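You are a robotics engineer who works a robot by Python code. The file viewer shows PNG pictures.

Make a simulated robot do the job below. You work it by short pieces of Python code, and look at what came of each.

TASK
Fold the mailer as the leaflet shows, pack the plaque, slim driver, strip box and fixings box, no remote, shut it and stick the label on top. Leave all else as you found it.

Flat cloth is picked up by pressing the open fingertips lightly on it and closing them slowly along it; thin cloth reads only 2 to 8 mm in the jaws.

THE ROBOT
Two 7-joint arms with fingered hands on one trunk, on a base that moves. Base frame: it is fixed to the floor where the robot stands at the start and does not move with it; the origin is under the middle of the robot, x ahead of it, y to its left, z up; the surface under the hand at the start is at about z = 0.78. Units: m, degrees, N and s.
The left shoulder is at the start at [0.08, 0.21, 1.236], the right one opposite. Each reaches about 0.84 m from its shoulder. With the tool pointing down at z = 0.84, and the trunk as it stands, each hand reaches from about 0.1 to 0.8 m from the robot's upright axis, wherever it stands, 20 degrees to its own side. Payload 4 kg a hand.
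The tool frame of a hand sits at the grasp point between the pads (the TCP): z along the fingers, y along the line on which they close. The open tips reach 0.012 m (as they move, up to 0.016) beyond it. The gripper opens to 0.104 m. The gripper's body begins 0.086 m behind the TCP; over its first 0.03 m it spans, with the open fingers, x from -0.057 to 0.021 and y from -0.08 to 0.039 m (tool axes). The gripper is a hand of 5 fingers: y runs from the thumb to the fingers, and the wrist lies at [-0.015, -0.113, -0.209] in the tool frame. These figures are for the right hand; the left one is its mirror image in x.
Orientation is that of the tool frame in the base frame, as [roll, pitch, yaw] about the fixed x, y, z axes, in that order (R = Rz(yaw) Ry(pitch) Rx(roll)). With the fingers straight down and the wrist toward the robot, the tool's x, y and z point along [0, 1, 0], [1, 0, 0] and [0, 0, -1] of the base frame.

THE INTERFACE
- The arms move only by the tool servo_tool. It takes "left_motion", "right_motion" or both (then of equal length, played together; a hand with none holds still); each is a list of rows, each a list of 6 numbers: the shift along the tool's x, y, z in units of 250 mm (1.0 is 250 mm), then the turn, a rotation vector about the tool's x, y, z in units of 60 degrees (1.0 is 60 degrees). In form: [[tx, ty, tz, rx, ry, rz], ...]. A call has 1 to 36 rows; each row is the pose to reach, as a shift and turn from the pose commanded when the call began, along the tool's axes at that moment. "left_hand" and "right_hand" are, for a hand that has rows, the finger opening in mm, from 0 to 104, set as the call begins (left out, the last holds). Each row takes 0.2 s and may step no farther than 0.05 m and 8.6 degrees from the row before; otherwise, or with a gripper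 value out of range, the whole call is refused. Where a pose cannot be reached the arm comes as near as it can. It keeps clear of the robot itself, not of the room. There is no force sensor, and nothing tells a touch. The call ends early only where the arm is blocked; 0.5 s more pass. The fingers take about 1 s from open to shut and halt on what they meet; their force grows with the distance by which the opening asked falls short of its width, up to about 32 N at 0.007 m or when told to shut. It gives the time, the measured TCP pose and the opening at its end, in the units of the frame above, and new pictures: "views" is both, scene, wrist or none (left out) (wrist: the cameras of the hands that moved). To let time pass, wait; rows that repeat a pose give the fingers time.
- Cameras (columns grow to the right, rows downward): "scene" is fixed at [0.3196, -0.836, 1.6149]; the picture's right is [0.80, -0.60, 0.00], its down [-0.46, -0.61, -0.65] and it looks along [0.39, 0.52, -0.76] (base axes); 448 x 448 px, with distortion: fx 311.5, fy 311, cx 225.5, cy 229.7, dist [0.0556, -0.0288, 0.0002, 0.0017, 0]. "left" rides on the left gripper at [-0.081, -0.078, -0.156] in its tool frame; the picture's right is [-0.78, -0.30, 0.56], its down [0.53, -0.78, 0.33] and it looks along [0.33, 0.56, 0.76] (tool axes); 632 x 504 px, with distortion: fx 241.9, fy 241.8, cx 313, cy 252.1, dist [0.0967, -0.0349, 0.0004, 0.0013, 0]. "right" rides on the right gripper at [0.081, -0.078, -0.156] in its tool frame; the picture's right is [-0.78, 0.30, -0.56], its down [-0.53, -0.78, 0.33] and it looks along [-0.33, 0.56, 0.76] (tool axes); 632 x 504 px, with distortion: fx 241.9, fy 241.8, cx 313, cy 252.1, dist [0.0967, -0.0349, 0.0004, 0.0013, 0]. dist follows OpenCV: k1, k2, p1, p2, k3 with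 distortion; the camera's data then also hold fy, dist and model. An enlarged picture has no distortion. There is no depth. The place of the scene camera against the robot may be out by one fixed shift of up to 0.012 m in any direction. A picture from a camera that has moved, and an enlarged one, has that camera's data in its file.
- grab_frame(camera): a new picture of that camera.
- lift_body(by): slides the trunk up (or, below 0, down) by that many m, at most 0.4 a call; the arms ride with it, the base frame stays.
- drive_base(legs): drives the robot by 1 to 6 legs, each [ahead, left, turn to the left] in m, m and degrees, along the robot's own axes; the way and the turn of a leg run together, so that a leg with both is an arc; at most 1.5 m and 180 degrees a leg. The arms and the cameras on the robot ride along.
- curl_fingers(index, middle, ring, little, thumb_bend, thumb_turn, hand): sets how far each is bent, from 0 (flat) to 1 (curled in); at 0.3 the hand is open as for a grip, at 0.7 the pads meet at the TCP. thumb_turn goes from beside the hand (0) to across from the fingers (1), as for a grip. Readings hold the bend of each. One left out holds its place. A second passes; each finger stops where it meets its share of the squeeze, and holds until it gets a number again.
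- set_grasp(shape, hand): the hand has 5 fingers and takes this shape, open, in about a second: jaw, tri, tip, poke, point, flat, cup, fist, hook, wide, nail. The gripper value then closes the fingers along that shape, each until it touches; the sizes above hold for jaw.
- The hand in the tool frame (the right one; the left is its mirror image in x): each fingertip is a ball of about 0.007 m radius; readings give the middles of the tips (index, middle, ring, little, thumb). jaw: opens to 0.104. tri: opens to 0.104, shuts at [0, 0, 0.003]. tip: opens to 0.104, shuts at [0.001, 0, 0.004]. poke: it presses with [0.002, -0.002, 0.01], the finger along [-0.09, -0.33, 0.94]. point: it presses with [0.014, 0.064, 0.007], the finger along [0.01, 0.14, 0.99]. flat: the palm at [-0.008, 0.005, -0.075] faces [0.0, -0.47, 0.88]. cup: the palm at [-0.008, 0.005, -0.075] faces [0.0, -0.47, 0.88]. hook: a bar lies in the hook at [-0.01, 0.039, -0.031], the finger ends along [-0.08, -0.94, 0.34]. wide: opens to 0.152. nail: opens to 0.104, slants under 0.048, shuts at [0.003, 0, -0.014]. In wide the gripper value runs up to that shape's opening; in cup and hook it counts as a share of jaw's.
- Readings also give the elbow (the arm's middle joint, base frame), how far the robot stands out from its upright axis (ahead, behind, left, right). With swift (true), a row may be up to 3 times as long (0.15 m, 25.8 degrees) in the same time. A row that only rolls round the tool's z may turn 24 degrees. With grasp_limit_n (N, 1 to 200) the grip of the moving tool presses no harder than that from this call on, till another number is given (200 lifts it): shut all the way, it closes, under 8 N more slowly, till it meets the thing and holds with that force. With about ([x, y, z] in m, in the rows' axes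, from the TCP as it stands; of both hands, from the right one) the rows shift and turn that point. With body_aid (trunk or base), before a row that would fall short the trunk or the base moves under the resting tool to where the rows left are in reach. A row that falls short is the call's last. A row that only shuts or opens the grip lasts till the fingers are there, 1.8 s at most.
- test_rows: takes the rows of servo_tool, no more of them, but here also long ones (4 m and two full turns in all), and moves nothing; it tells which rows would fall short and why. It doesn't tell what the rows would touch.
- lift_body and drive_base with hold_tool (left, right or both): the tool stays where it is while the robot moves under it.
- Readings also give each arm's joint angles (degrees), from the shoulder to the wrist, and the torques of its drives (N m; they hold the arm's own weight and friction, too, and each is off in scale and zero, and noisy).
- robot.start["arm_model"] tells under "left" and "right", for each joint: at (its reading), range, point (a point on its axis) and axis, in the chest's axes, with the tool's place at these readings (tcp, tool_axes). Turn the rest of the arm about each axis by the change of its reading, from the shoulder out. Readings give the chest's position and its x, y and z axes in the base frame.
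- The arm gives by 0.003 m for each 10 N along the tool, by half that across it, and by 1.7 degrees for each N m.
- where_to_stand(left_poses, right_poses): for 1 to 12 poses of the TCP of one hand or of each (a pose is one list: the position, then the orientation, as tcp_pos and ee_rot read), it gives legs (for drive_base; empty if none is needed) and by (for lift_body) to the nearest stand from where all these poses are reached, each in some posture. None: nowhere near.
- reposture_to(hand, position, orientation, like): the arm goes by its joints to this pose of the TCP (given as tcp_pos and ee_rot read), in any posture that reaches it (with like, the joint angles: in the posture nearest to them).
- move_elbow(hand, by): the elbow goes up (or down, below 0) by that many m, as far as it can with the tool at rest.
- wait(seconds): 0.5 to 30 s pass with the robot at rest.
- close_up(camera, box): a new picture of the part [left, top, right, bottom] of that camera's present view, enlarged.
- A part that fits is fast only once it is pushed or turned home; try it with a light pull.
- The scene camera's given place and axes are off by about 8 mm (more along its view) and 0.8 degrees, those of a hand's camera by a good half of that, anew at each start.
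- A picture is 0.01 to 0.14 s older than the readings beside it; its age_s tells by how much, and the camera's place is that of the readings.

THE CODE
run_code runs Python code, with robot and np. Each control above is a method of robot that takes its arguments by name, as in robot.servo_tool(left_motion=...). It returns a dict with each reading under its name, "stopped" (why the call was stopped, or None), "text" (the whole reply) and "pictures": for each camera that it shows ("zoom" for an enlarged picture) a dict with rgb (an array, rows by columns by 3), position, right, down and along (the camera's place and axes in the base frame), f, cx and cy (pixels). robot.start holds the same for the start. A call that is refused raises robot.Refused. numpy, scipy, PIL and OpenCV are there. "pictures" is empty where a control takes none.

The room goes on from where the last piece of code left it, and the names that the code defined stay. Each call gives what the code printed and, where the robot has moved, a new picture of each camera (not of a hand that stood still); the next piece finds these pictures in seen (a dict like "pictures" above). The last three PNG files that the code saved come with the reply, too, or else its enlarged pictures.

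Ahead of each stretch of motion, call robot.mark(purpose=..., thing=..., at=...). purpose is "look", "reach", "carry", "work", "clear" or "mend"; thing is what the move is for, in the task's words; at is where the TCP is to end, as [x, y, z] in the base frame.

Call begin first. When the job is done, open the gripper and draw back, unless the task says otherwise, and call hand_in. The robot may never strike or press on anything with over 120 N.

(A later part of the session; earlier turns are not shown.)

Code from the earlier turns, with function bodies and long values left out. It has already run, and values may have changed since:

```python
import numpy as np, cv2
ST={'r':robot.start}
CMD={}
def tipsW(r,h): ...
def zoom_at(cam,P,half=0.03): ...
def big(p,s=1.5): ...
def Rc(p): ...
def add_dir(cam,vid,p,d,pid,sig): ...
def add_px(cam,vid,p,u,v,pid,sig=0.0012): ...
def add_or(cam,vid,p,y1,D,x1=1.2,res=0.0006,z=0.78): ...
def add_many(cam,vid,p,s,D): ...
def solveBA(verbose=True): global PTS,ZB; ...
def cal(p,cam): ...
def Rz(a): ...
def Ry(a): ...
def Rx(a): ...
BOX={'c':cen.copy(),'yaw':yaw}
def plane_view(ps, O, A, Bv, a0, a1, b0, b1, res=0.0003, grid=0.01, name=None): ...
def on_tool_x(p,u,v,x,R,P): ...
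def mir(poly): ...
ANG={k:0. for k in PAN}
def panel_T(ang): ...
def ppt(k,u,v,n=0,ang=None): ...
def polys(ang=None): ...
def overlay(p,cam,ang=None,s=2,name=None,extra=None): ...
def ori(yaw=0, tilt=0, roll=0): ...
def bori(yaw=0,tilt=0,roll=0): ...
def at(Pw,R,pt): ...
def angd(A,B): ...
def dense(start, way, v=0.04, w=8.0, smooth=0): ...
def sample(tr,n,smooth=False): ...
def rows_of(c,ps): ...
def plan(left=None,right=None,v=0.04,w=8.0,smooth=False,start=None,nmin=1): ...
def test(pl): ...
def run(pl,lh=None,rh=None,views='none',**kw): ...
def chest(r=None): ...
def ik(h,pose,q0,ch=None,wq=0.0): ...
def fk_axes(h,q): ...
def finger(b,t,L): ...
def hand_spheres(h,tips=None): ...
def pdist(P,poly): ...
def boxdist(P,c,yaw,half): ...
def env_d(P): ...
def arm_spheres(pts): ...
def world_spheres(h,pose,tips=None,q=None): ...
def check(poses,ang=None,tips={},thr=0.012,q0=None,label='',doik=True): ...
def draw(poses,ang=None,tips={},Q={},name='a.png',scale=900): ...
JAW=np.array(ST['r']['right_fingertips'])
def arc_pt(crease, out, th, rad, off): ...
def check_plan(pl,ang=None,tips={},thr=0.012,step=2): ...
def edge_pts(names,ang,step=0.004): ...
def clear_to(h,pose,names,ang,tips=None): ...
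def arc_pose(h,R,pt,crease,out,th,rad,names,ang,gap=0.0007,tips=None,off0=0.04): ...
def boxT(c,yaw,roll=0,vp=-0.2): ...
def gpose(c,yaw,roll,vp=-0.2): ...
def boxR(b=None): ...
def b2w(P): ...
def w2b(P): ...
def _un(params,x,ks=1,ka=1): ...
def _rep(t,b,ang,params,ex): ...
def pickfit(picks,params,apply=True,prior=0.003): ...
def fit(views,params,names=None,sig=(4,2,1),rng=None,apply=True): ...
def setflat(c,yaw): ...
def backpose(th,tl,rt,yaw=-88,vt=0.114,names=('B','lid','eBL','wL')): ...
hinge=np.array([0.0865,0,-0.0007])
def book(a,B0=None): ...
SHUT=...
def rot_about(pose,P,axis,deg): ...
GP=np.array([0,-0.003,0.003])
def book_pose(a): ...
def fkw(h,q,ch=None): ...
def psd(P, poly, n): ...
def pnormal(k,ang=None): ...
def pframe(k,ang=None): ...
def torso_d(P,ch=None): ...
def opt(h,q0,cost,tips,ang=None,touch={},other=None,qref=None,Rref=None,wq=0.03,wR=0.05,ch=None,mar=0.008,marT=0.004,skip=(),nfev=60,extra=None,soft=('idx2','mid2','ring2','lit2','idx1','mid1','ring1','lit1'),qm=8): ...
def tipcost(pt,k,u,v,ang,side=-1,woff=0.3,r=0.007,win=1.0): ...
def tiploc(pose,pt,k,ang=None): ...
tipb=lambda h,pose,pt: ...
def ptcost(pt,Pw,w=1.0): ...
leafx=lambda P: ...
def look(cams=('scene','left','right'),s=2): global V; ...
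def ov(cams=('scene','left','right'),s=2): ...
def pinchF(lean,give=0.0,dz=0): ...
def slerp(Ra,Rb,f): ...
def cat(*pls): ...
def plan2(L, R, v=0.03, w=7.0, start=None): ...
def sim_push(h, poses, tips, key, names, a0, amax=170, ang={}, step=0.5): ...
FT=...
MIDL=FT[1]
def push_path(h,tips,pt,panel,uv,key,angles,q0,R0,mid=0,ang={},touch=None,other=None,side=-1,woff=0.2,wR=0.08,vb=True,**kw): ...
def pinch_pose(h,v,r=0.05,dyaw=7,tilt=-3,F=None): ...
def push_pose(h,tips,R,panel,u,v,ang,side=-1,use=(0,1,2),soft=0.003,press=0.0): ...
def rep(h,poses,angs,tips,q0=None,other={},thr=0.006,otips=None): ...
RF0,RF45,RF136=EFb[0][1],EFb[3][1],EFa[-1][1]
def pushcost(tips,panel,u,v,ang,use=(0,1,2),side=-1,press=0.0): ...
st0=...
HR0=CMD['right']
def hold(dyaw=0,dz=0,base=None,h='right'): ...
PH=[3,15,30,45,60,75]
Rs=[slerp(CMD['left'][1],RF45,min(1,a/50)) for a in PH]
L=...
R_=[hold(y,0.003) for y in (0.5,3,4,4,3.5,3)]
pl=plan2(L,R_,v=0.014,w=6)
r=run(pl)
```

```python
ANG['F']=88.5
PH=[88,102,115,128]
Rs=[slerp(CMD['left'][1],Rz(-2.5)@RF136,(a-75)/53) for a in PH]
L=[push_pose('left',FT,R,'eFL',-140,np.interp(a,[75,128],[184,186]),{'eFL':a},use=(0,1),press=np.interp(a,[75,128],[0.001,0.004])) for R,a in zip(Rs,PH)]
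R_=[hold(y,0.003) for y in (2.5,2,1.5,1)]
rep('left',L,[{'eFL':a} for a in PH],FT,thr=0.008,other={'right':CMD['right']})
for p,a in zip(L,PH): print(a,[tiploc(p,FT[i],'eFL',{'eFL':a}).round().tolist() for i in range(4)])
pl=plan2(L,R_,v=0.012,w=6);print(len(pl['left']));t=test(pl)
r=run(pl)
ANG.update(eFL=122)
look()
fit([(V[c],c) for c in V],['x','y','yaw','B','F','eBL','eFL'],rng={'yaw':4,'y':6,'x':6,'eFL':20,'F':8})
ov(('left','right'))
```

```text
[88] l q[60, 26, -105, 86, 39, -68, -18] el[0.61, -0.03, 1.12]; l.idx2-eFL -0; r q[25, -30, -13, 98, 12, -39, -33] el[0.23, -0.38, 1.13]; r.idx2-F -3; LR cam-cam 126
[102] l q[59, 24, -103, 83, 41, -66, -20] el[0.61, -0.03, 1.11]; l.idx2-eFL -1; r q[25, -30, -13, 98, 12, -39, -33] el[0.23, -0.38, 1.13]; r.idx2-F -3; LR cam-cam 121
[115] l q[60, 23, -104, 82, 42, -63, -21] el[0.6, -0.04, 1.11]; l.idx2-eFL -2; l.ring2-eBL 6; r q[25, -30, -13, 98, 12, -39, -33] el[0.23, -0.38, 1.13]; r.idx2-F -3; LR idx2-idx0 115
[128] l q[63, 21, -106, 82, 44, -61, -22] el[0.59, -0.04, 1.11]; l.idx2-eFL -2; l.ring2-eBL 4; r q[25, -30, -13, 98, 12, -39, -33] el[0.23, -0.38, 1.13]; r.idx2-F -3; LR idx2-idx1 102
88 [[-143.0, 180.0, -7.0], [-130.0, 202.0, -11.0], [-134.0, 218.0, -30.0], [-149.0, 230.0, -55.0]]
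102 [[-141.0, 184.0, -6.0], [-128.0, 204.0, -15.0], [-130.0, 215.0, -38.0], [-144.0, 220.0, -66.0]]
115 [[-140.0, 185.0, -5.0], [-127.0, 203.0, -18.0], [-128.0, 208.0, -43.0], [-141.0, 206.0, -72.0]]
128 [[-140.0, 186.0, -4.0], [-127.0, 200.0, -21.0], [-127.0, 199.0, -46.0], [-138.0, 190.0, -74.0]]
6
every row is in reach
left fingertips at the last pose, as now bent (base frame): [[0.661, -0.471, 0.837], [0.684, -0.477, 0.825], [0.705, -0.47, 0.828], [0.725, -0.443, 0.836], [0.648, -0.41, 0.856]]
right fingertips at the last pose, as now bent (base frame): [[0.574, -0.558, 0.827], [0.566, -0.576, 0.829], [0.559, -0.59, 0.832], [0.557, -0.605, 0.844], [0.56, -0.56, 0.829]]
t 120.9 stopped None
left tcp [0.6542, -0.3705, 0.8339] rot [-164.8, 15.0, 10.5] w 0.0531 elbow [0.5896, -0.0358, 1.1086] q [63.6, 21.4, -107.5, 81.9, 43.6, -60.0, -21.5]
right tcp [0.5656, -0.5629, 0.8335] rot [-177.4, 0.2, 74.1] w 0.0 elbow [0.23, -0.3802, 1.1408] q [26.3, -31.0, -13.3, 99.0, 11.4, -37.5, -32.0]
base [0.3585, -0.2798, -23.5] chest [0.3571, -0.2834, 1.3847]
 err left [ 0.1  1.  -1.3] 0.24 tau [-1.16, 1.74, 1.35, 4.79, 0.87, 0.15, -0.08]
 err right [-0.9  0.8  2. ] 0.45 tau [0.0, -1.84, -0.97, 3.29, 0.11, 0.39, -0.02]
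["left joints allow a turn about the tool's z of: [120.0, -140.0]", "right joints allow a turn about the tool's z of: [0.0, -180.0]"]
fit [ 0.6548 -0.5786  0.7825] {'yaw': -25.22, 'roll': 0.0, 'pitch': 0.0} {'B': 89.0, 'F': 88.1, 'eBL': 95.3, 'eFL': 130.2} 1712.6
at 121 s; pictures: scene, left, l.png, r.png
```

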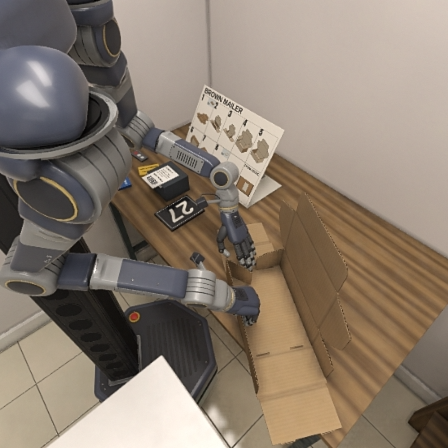

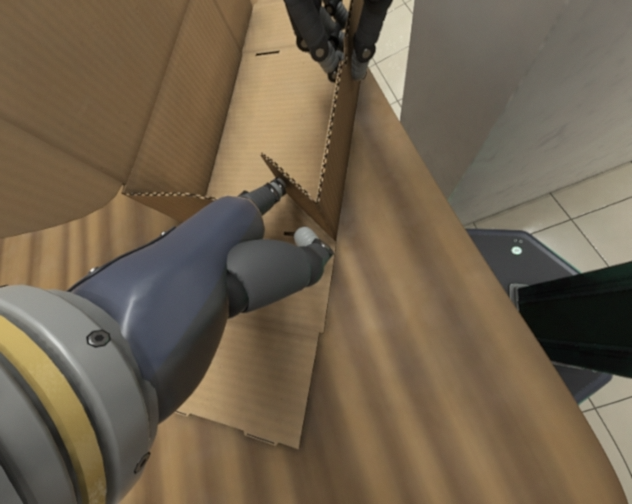

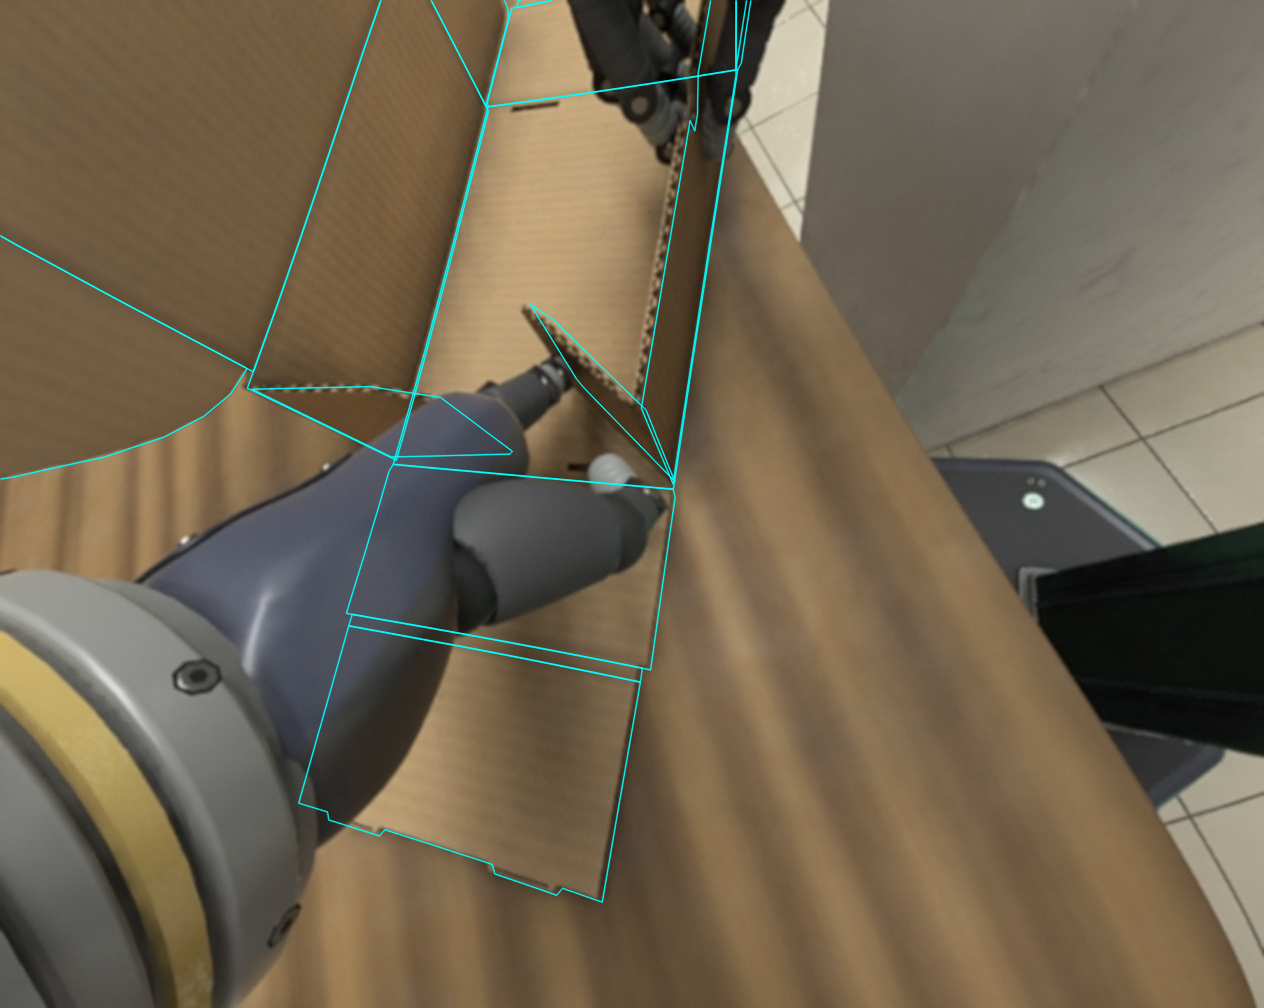

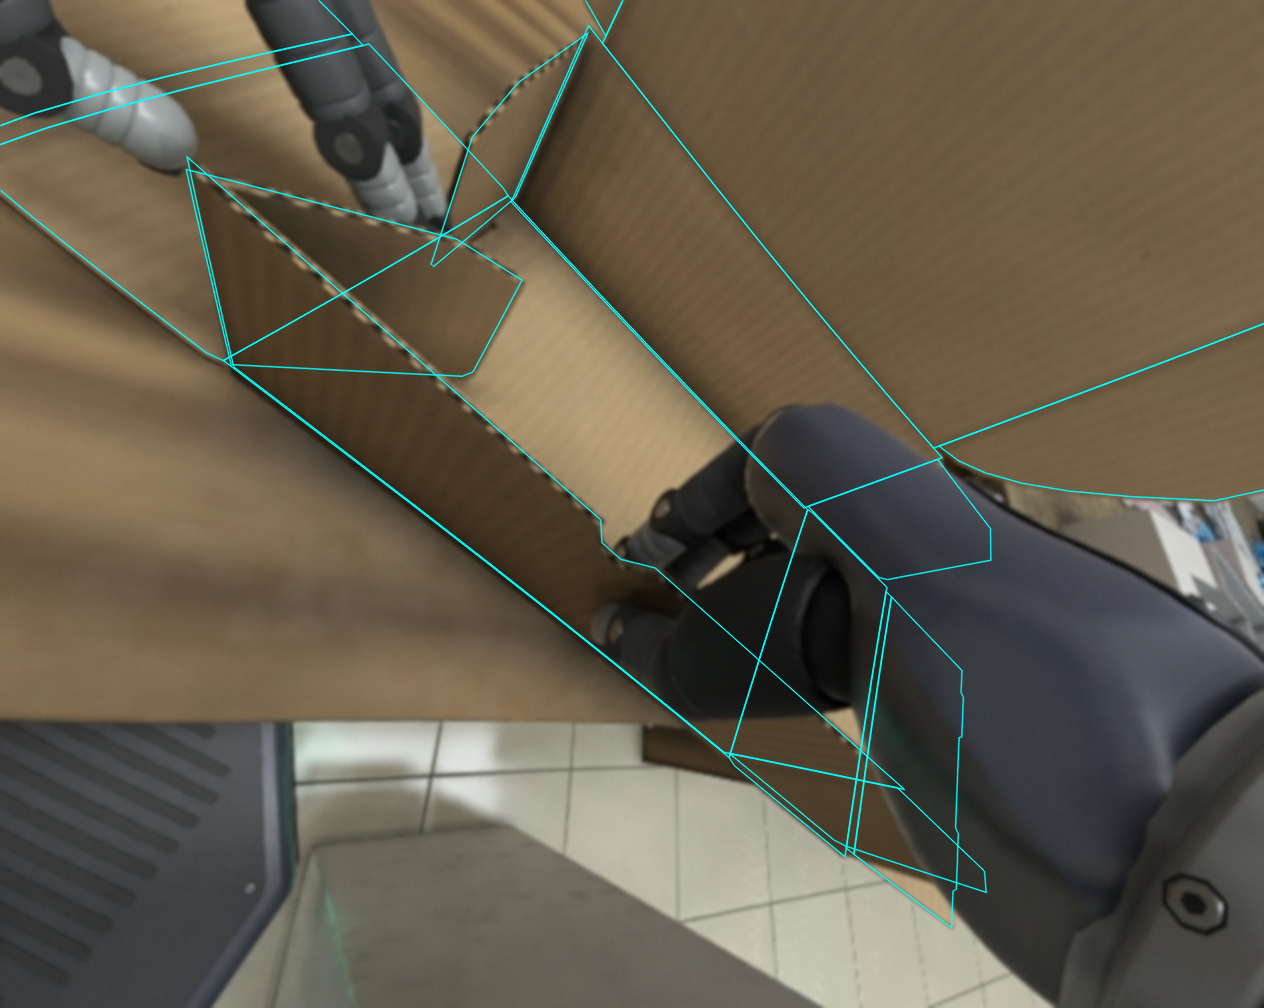

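```python
print(ST['r']['left_bend'],ST['r']['left_shape'])
BF=dict(BOX);BF['c']=BOX['c'].copy()
def lifted(hh,B=None):
    B=B or BF;a=np.degrees(np.arcsin(hh/0.173));Hw=B['c']+boxR(B)@hinge
    BOX.update(B);BOX['pitch']=a;BOX['c']=Hw-boxR()@hinge;return a
Ru=bori(-80,0,0)
pU=at(b2w([-0.043,0.335,0.0085]),Ru,MIDL)
w1=(CMD['left'][0]+boxR()@[0.006,0.03,0.004],CMD['left'][1],0.02)
w2=at(b2w([-0.03,0.2,0.06]),slerp(CMD['left'][1],Ru,0.3),MIDL)
w3=at(b2w([-0.04,0.325,0.06]),slerp(CMD['left'][1],Ru,0.9),MIDL)
w4=at(b2w([-0.043,0.342,0.035]),Ru,MIDL)
pl=plan(left=[w1,w2,w3,w4,(pU[0],pU[1],0.018)],v=0.035,w=7.5);n=len(pl['left']);print(n,tipb('left',w1,MIDL))
hb=hold(0,0);up=np.interp(np.arange(n),[0,2,n-7,n-1],[-0.003,-0.001,0,0.04])
def rlift(hh):
    a=np.degrees(np.arcsin(max(hh,0)/0.173));Hw=BF['c']+boxR(BF)@hinge;ax=boxR(BF)[:,1]
    Fc=BF['c']+boxR(BF)@np.array([-0.0865,0,0]);d=rot_about((Fc,np.eye(3)),Hw,ax,a)[0]-Fc
    return (hb[0]+d+[0,0,min(hh,0)],hb[1])
pl['right']=[rlift(x) for x in up]
Q={}
for i in range(n):
    a=lifted(max(up[i],0));Q=check({h:pl[h][i] for h in pl},{'eFL':91,'F':88-a},{'left':FT},0.03,Q,str(i)) if i>2 else Q
t=test(pl);BOX.update(BF)
```

```text
[0.0, 0.01, 0.0, 0.0, 1.0, 0.61] fingers
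11 [-0.014  0.133  0.045]
3 l q[82, 36, -119, 86, 61, -56, -44] el[0.59, 0.04, 1.15]; r q[28, -31, -15, 99, 9, -38, -30] el[0.23, -0.38, 1.14]; r.idx2-F -2; LR idx2-idx0 195
4 l q[85, 39, -120, 84, 68, -54, -56] el[0.59, 0.06, 1.16]; r q[28, -31, -15, 99, 9, -38, -30] el[0.23, -0.38, 1.14]; r.idx2-F -2; LR idx2-idx0 225
5 l q[87, 41, -119, 81, 75, -54, -68] el[0.59, 0.07, 1.17]; r q[28, -31, -15, 100, 9, -39, -30] el[0.23, -0.38, 1.14]; r.idx2-F -2; LR idx2-idx0 256
6 l q[88, 43, -117, 77, 82, -56, -80] el[0.59, 0.07, 1.17]; r q[28, -32, -15, 102, 8, -40, -29] el[0.23, -0.37, 1.14]; r.idx2-F -2; LR idx2-cam 284
7 l q[89, 44, -115, 72, 88, -58, -93] el[0.59, 0.08, 1.17]; r q[28, -32, -15, 103, 8, -41, -29] el[0.23, -0.37, 1.14]; r.idx2-F -2; LR idx2-cam 312
8 l q[87, 43, -112, 64, 92, -59, -104] el[0.59, 0.07, 1.17]; l.mid2-iL 23; r q[29, -32, -16, 105, 8, -43, -29] el[0.23, -0.37, 1.14]; r.idx2-F -2; LR arm-arm 326
9 l q[85, 41, -110, 59, 93, -59, -110] el[0.59, 0.06, 1.16]; l.mid2-table 19; l.mid2-iL 15; r q[29, -32, -16, 106, 7, -44, -28] el[0.23, -0.37, 1.14]; r.idx2-F -2; LR arm-arm 325
10 l q[83, 39, -109, 55, 94, -58, -112] el[0.6, 0.05, 1.15]; l.mid2-table 3; l.mid2-iL 21; r q[29, -32, -16, 107, 7, -45, -28] el[0.23, -0.37, 1.14]; r.idx2-F -2; LR arm-arm 323
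every row is in reach
left fingertips at the last pose, as now bent (base frame): [[0.742, -0.243, 0.797], [0.76, -0.256, 0.79], [0.783, -0.255, 0.796], [0.81, -0.239, 0.807], [0.752, -0.175, 0.797]]
right fingertips at the last pose, as now bent (base frame): [[0.577, -0.561, 0.871], [0.57, -0.578, 0.871], [0.563, -0.593, 0.875], [0.561, -0.607, 0.887], [0.563, -0.562, 0.872]]
at 121 s; pictures: scene
```

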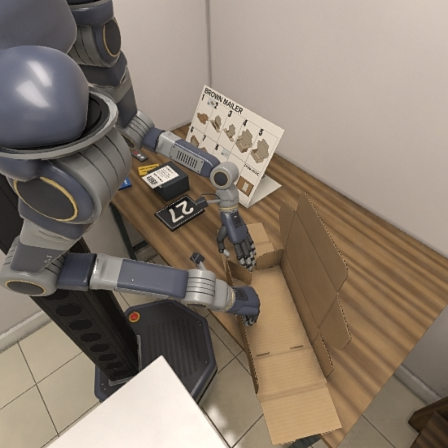

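```python
robot.mark(purpose='reach',thing='mailer left side flap',at=pU[0].round(3).tolist())
r=run(pl)
a=lifted(0.04);ANG.update(eFL=91,F=88-a)
look()
fit([(V[c],c) for c in V],['x','y','z','yaw','pitch','roll','B','F','eBL','eFL','oL'],rng={'eFL':10,'F':10,'B':8,'roll':4,'pitch':4})
ov()
print([tiploc(CMD['left'],FT[i],'iL').round().tolist() for i in range(5)])
```

```text
t 124.5 stopped None
left tcp [0.7788, -0.1519, 0.7714] rot [179.8, 0.3, -15.2] w 0.0503 elbow [0.5905, 0.0483, 1.1489] q [83.7, 37.0, -106.5, 54.9, 90.4, -59.8, -112.0]
right tcp [0.5725, -0.5656, 0.8742] rot [-177.0, -0.2, 73.3] w 0.0 elbow [0.2327, -0.3693, 1.1428] q [27.9, -32.2, -15.3, 107.4, 7.6, -45.2, -28.0]
base [0.3585, -0.2797, -23.5] chest [0.3589, -0.283, 1.3854]
 err left [ 1.9 -0.7 -0.1] 0.36 tau [-0.37, 6.58, 2.22, 2.97, 1.05, -0.32, 0.02]
 err right [ 1.7  0.2 -0.3] 0.26 tau [-0.16, -1.57, -1.53, 5.53, 0.17, 0.87, -0.01]
["left joints allow a turn about the tool's z of: [110.0, -50.0]", "right joints allow a turn about the tool's z of: [0.0, -120.0]"]
fit [ 0.6512 -0.5805  0.803 ] {'yaw': -27.52, 'roll': -0.12, 'pitch': 13.44} {'B': 88.9, 'F': 81.4, 'eBL': 101.1, 'eFL': 86.2, 'oL': 1.2} 2071.2
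[[-74.0, 342.0, -29.0], [-50.0, 336.0, -28.0], [-30.0, 350.0, -19.0], [-19.0, 376.0, -4.0], [-95.0, 405.0, -33.0]]
at 124 s; pictures: scene, right, left, s.png, l.png, r.png
```

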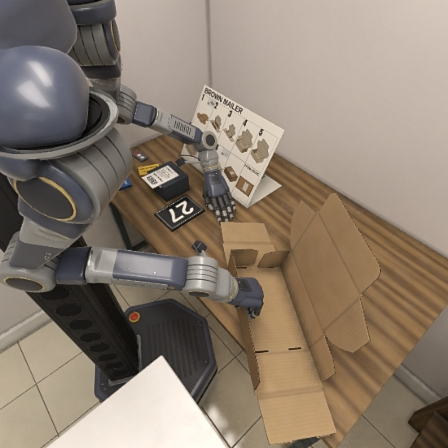

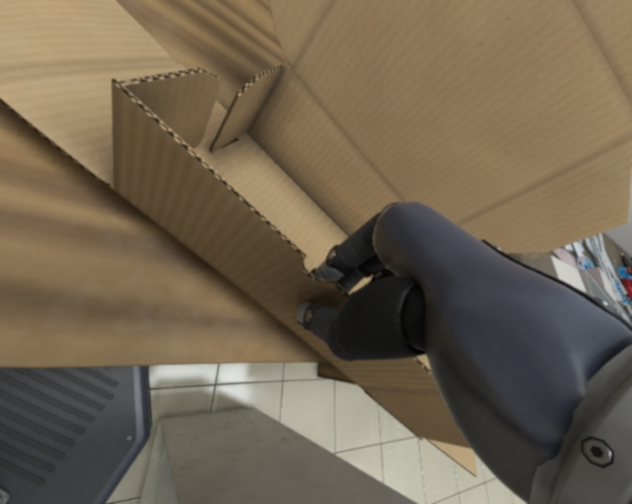

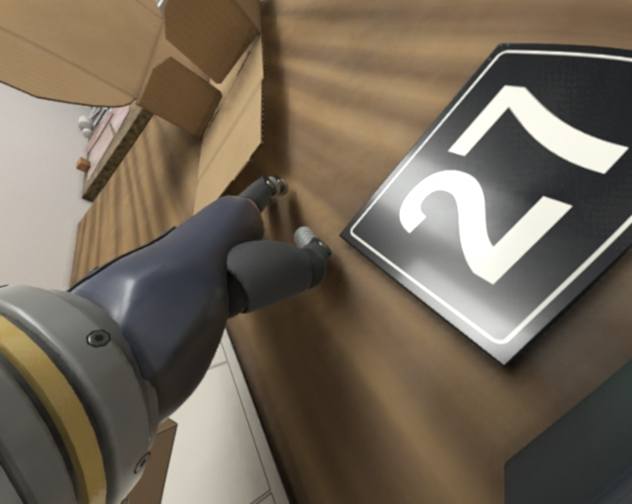

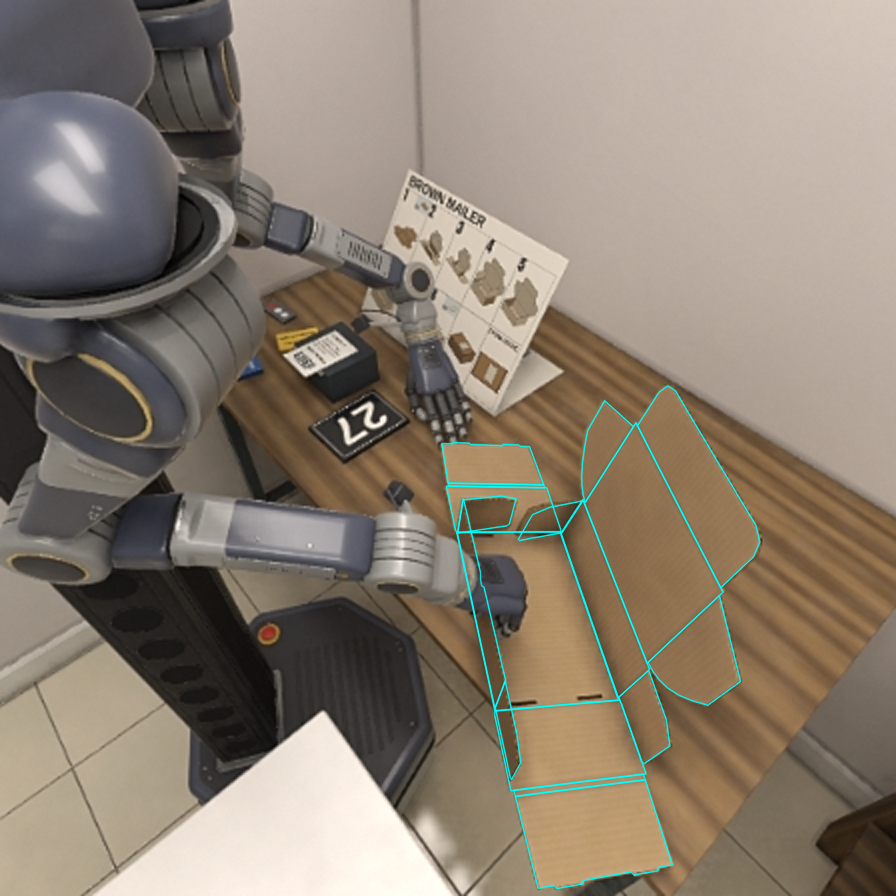

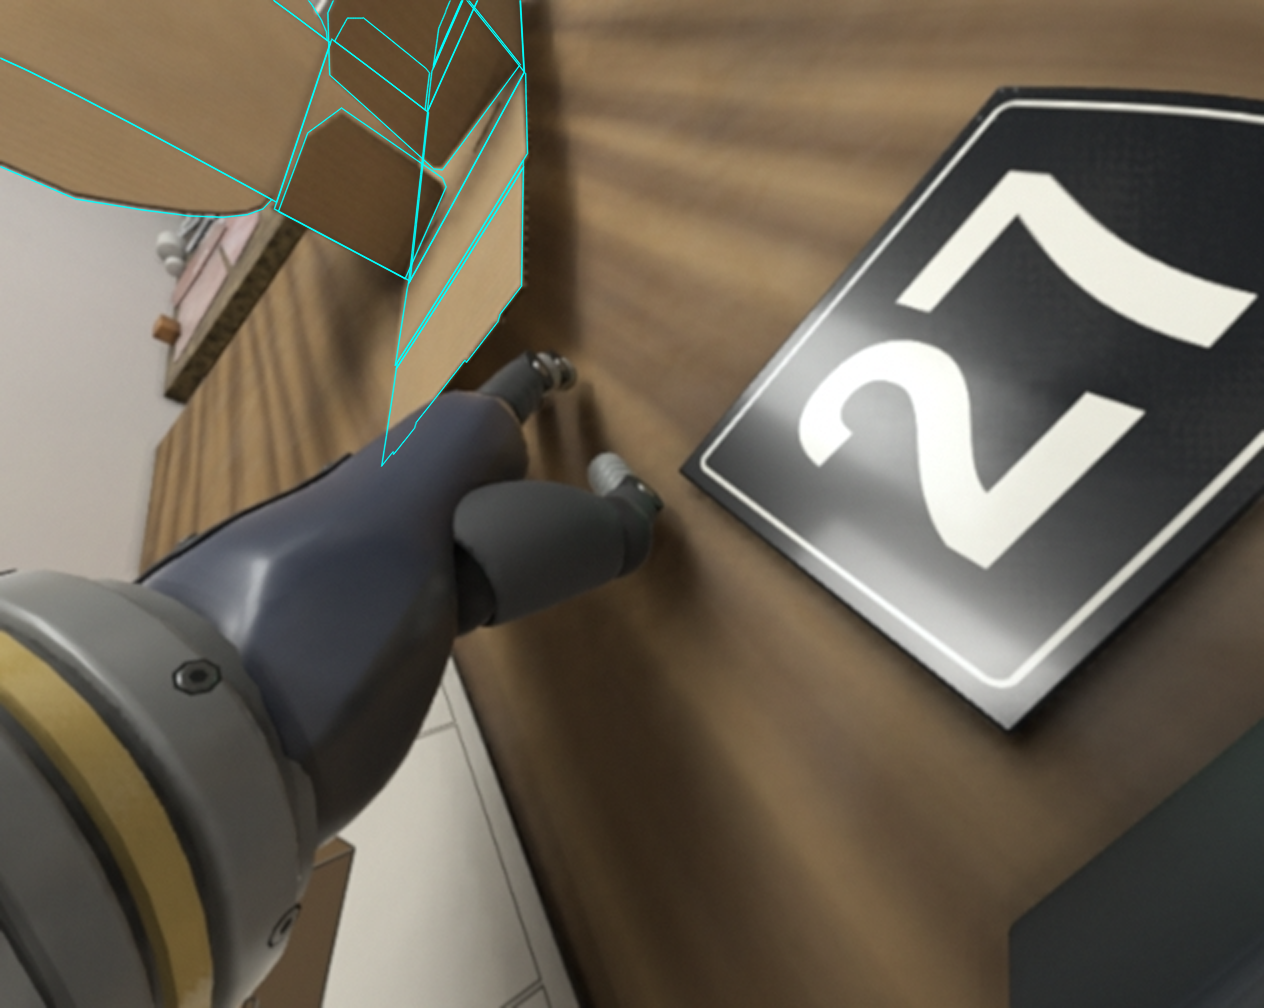

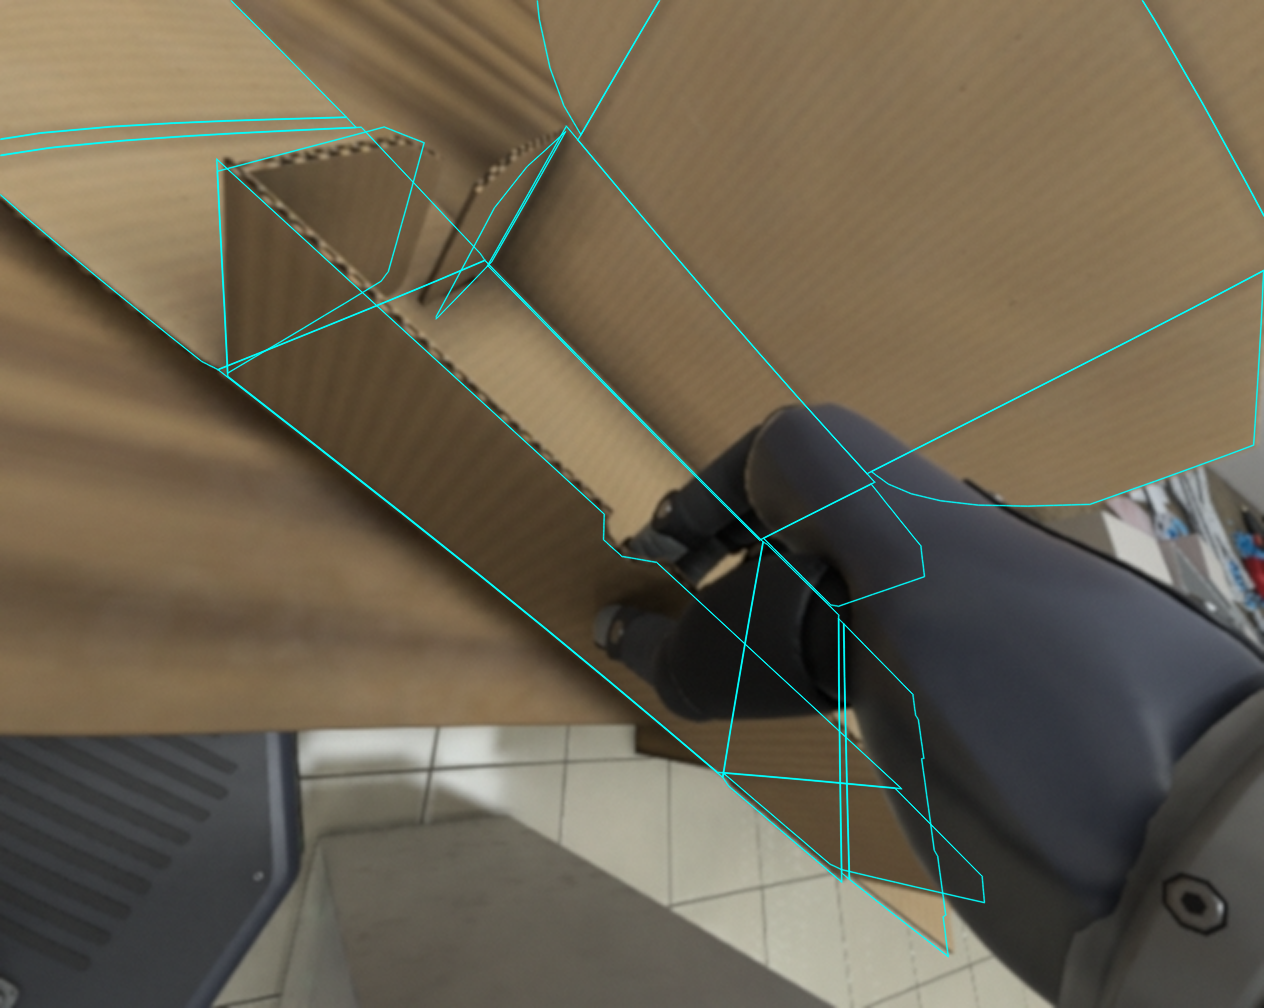

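```python
_env0=env_d
OBJ={'plaque':([0.6525,-0.115,0.786],4,[0.078,0.056,0.006]),'strip':([0.563,0.1716,0.786],-10,[0.028,0.042,0.006]),'fix':([0.682,0.164,0.787],-19,[0.042,0.026,0.007]),'remote':([0.695,0.281,0.786],0,[0.05,0.03,0.006])}
def env_d(P):
    D=_env0(P)
    for k,(c,y,hf) in OBJ.items(): D[k]=boxdist(P,c,y,hf)
    return D
def contact_pose(h,tips,R,pt,panel,u,v,ang,names=None,side=-1,press=0.0,off0=0.09):
    Rk,tk=pframe(panel,ang);PL=polys(ang);names=names or [panel];off=off0
    for it in range(60):
        pose=at(tk+Rk@np.array([u/1e3,v/1e3,side*off]),R,pt);S,N=world_spheres(h,pose,tips)
        d=min((pdist(S[:,:3],PL[k])-S[:,3]).min() for k in names)-(0.0015 if side<0 else 0)
        if abs(d)<1e-4: break
        off-=d
    return at(tk+Rk@np.array([u/1e3,v/1e3,side*(off-press)]),R,pt)
CURL=dict(BOX);CURL['c']=BOX['c'].copy()
setflat([0.6535,-0.580],-26.3);ANG.update(eFL=92,eBL=93,F=88,oL=0)
AL=[16,24,33,45,58,70,82];RR=[172,164,158,153,150,150,150]
L=[contact_pose('left',FT,bori(np.interp(a,[10,82],[-80,-86]),np.interp(a,[16,82],[0,24]),0),MIDL,'iL',np.interp(a,[10,60],[-40,-30]),133.5+r_,{'oL':a}) for a,r_ in zip(AL,RR)]
for p,a in zip(L,AL): print(a,tipb('left',p,MIDL),tiploc(p,MIDL,'iL',{'oL':a}))
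Q=rep('left',L,[{'oL':a} for a in AL],FT,thr=0.012)
JL=JAW*[-1,1,1]
print('jaw after switch',[tipb('left',L[-1],JL[i]) for i in (0,1,4)])
for a in (50,55,60,65,70,75): print(a,round(clear_to('left',L[-1],['iL','oL'],{'oL':a},JL),4))
draw({'left':L[-1],'right':hb},{'oL':68},{'left':JL,'right':SHUT},{},'p0.png');draw({'left':L[0],'right':hb},{'oL':16},{'left':FT,'right':SHUT},{},'p1.png')
```

```text
16 [-0.039  0.303  0.033] [-38.8 305.5 -15.1]
24 [-0.037  0.288  0.054] [-37.2 297.5 -13.4]
33 [-0.035  0.271  0.078] [-35.4 291.5  -9.2]
45 [-0.033  0.247  0.102] [-33.  286.5  -8.5]
58 [-0.03   0.22   0.122] [-30.4 283.5  -8.5]
70 [-0.03   0.192  0.138] [-30.  283.5  -8.5]
82 [-0.03   0.162  0.147] [-30.  283.5  -8.5]
[16] l q[83, 38, -109, 63, 87, -59, -103] el[0.59, 0.05, 1.15]; l.mid1-iL 2
[24] l q[84, 38, -109, 66, 89, -61, -103] el[0.59, 0.05, 1.15]; l.mid1-iL 2
[33] l q[84, 38, -108, 68, 90, -63, -102] el[0.59, 0.05, 1.15]; l.mid1-iL 2
[45] l q[84, 37, -107, 70, 93, -64, -103] el[0.59, 0.05, 1.15]; l.mid2-iL 1
[58] l q[82, 35, -106, 70, 95, -66, -104] el[0.59, 0.04, 1.14]; l.mid2-iL 2
[70] l q[80, 32, -104, 70, 98, -66, -105] el[0.59, 0.02, 1.13]; l.mid2-iL 2
[82] l q[76, 29, -102, 68, 100, -66, -107] el[0.59, 0.01, 1.13]; l.mid2-iL 1
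jaw after switch [array([-0.05 ,  0.197,  0.107]), array([-0.031,  0.196,  0.106]), array([-0.051,  0.305,  0.059])]
50 0.005
55 -0.0085
60 -0.0086
65 -0.0026
70 0.0096
75 0.0216
at 124 s; pictures: p0.png, p1.png
```

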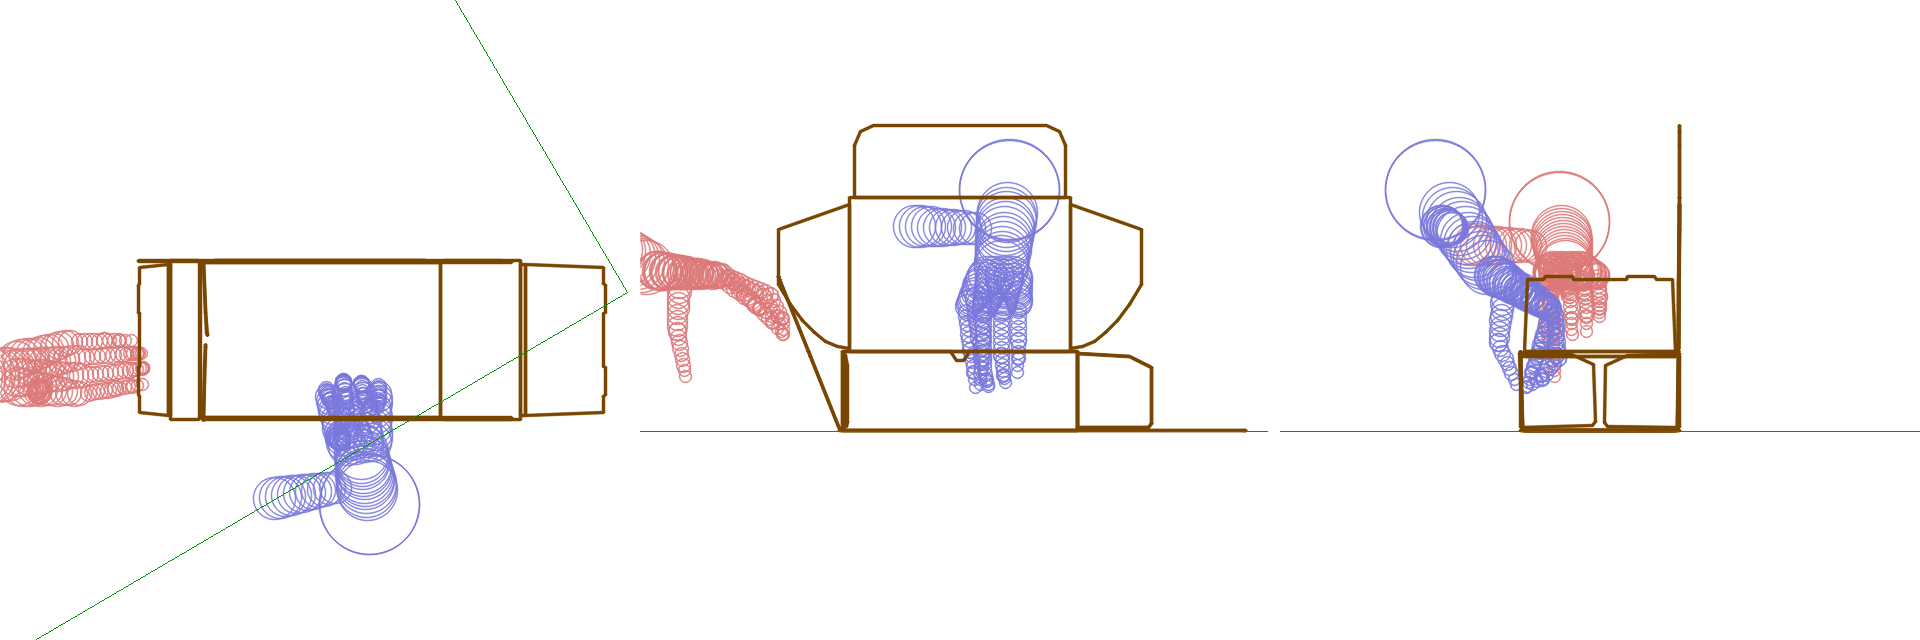

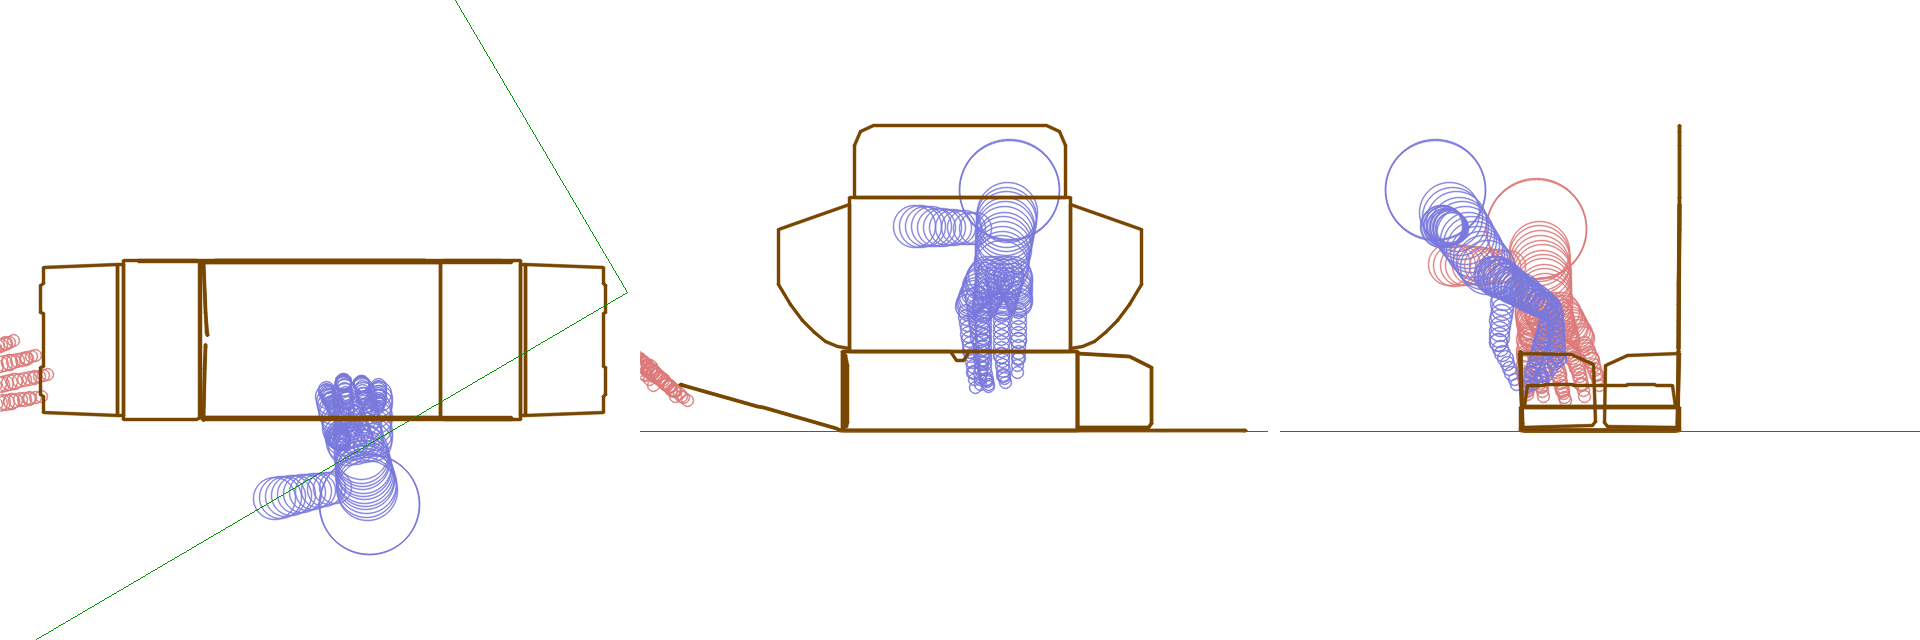

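```python
def lp(u,v,z,yaw,tilt): return at(b2w([u,v,z]),bori(yaw,tilt,0),MIDL)
L0=[lp(-0.040,0.292,0.010,-80,0),lp(-0.038,0.276,0.024,-81,0),lp(-0.036,0.262,0.058,-82,4),lp(-0.033,0.243,0.096,-83,10)]
R0_=[rlift(0.034),hold(0.5,0.001),hold(1,0.003),hold(1,0.0035)]
pl=plan2(L0,R0_,v=0.016,w=6);print(len(pl['left']))
print([o[:3] for o in sim_push('left',pl['left'][2:],FT,'oL',['iL'],12)])
t=test(pl)
robot.mark(purpose='work',thing='mailer left side wall',at=L[-1][0].round(3).tolist())
r=run(pl)
ANG.update(oL=40,sL=2,iL=2)
look()
fit([(V[c],c) for c in V],['x','y','z','yaw','pitch','roll','B','F','oL','iL'],rng={'oL':15,'yaw':3,'roll':4,'pitch':4,'iL':10})
ov()
```

```text
10
[(12, 'iL', 'mid1'), (15.0, 'iL', 'mid1'), (18.0, 'iL', 'ring1'), (22.0, 'iL', 'ring1'), (27.0, 'iL', 'ring1'), (32.0, 'iL', 'ring1'), (37.5, 'iL', 'mid2'), (44.0, 'iL', 'mid2')]
every row is in reach
left fingertips at the last pose, as now bent (base frame): [[0.715, -0.329, 0.882], [0.733, -0.347, 0.877], [0.756, -0.347, 0.882], [0.784, -0.33, 0.889], [0.73, -0.266, 0.871]]
right fingertips at the last pose, as now bent (base frame): [[0.572, -0.56, 0.827], [0.566, -0.576, 0.827], [0.559, -0.59, 0.831], [0.557, -0.605, 0.843], [0.559, -0.561, 0.829]]
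t 126.9 stopped None
left tcp [0.7569, -0.2467, 0.8415] rot [170.3, 0.1, -19.3] w 0.0509 elbow [0.5932, 0.049, 1.1497] q [82.9, 37.1, -108.2, 70.2, 92.6, -62.7, -101.8]
right tcp [0.5671, -0.564, 0.8342] rot [-177.1, -0.2, 74.0] w 0.0 elbow [0.2334, -0.3798, 1.1386] q [25.5, -30.7, -12.8, 99.1, 11.5, -38.1, -31.3]
base [0.3585, -0.2797, -23.5] chest [0.3584, -0.2825, 1.3852]
 err left [1.3 1.2 0.8] 0.32 tau [-0.18, 4.86, 2.27, 3.98, 1.57, -0.2, 0.06]
 err right [ 0.6 -0.3  3.2] 0.26 tau [0.11, -1.61, -0.96, 3.37, 0.02, 0.47, -0.1]
["left joints allow a turn about the tool's z of: [130.0, -50.0]", "right joints allow a turn about the tool's z of: [0.0, -180.0]"]
fit [ 0.6519 -0.5845  0.7819] {'yaw': -29.08, 'roll': -0.09, 'pitch': -0.03} {'B': 89.0, 'F': 90.0, 'oL': 35.2, 'iL': -4.2} 2277.8
at 127 s; pictures: scene, right, left, s.png, l.png, r.png
```

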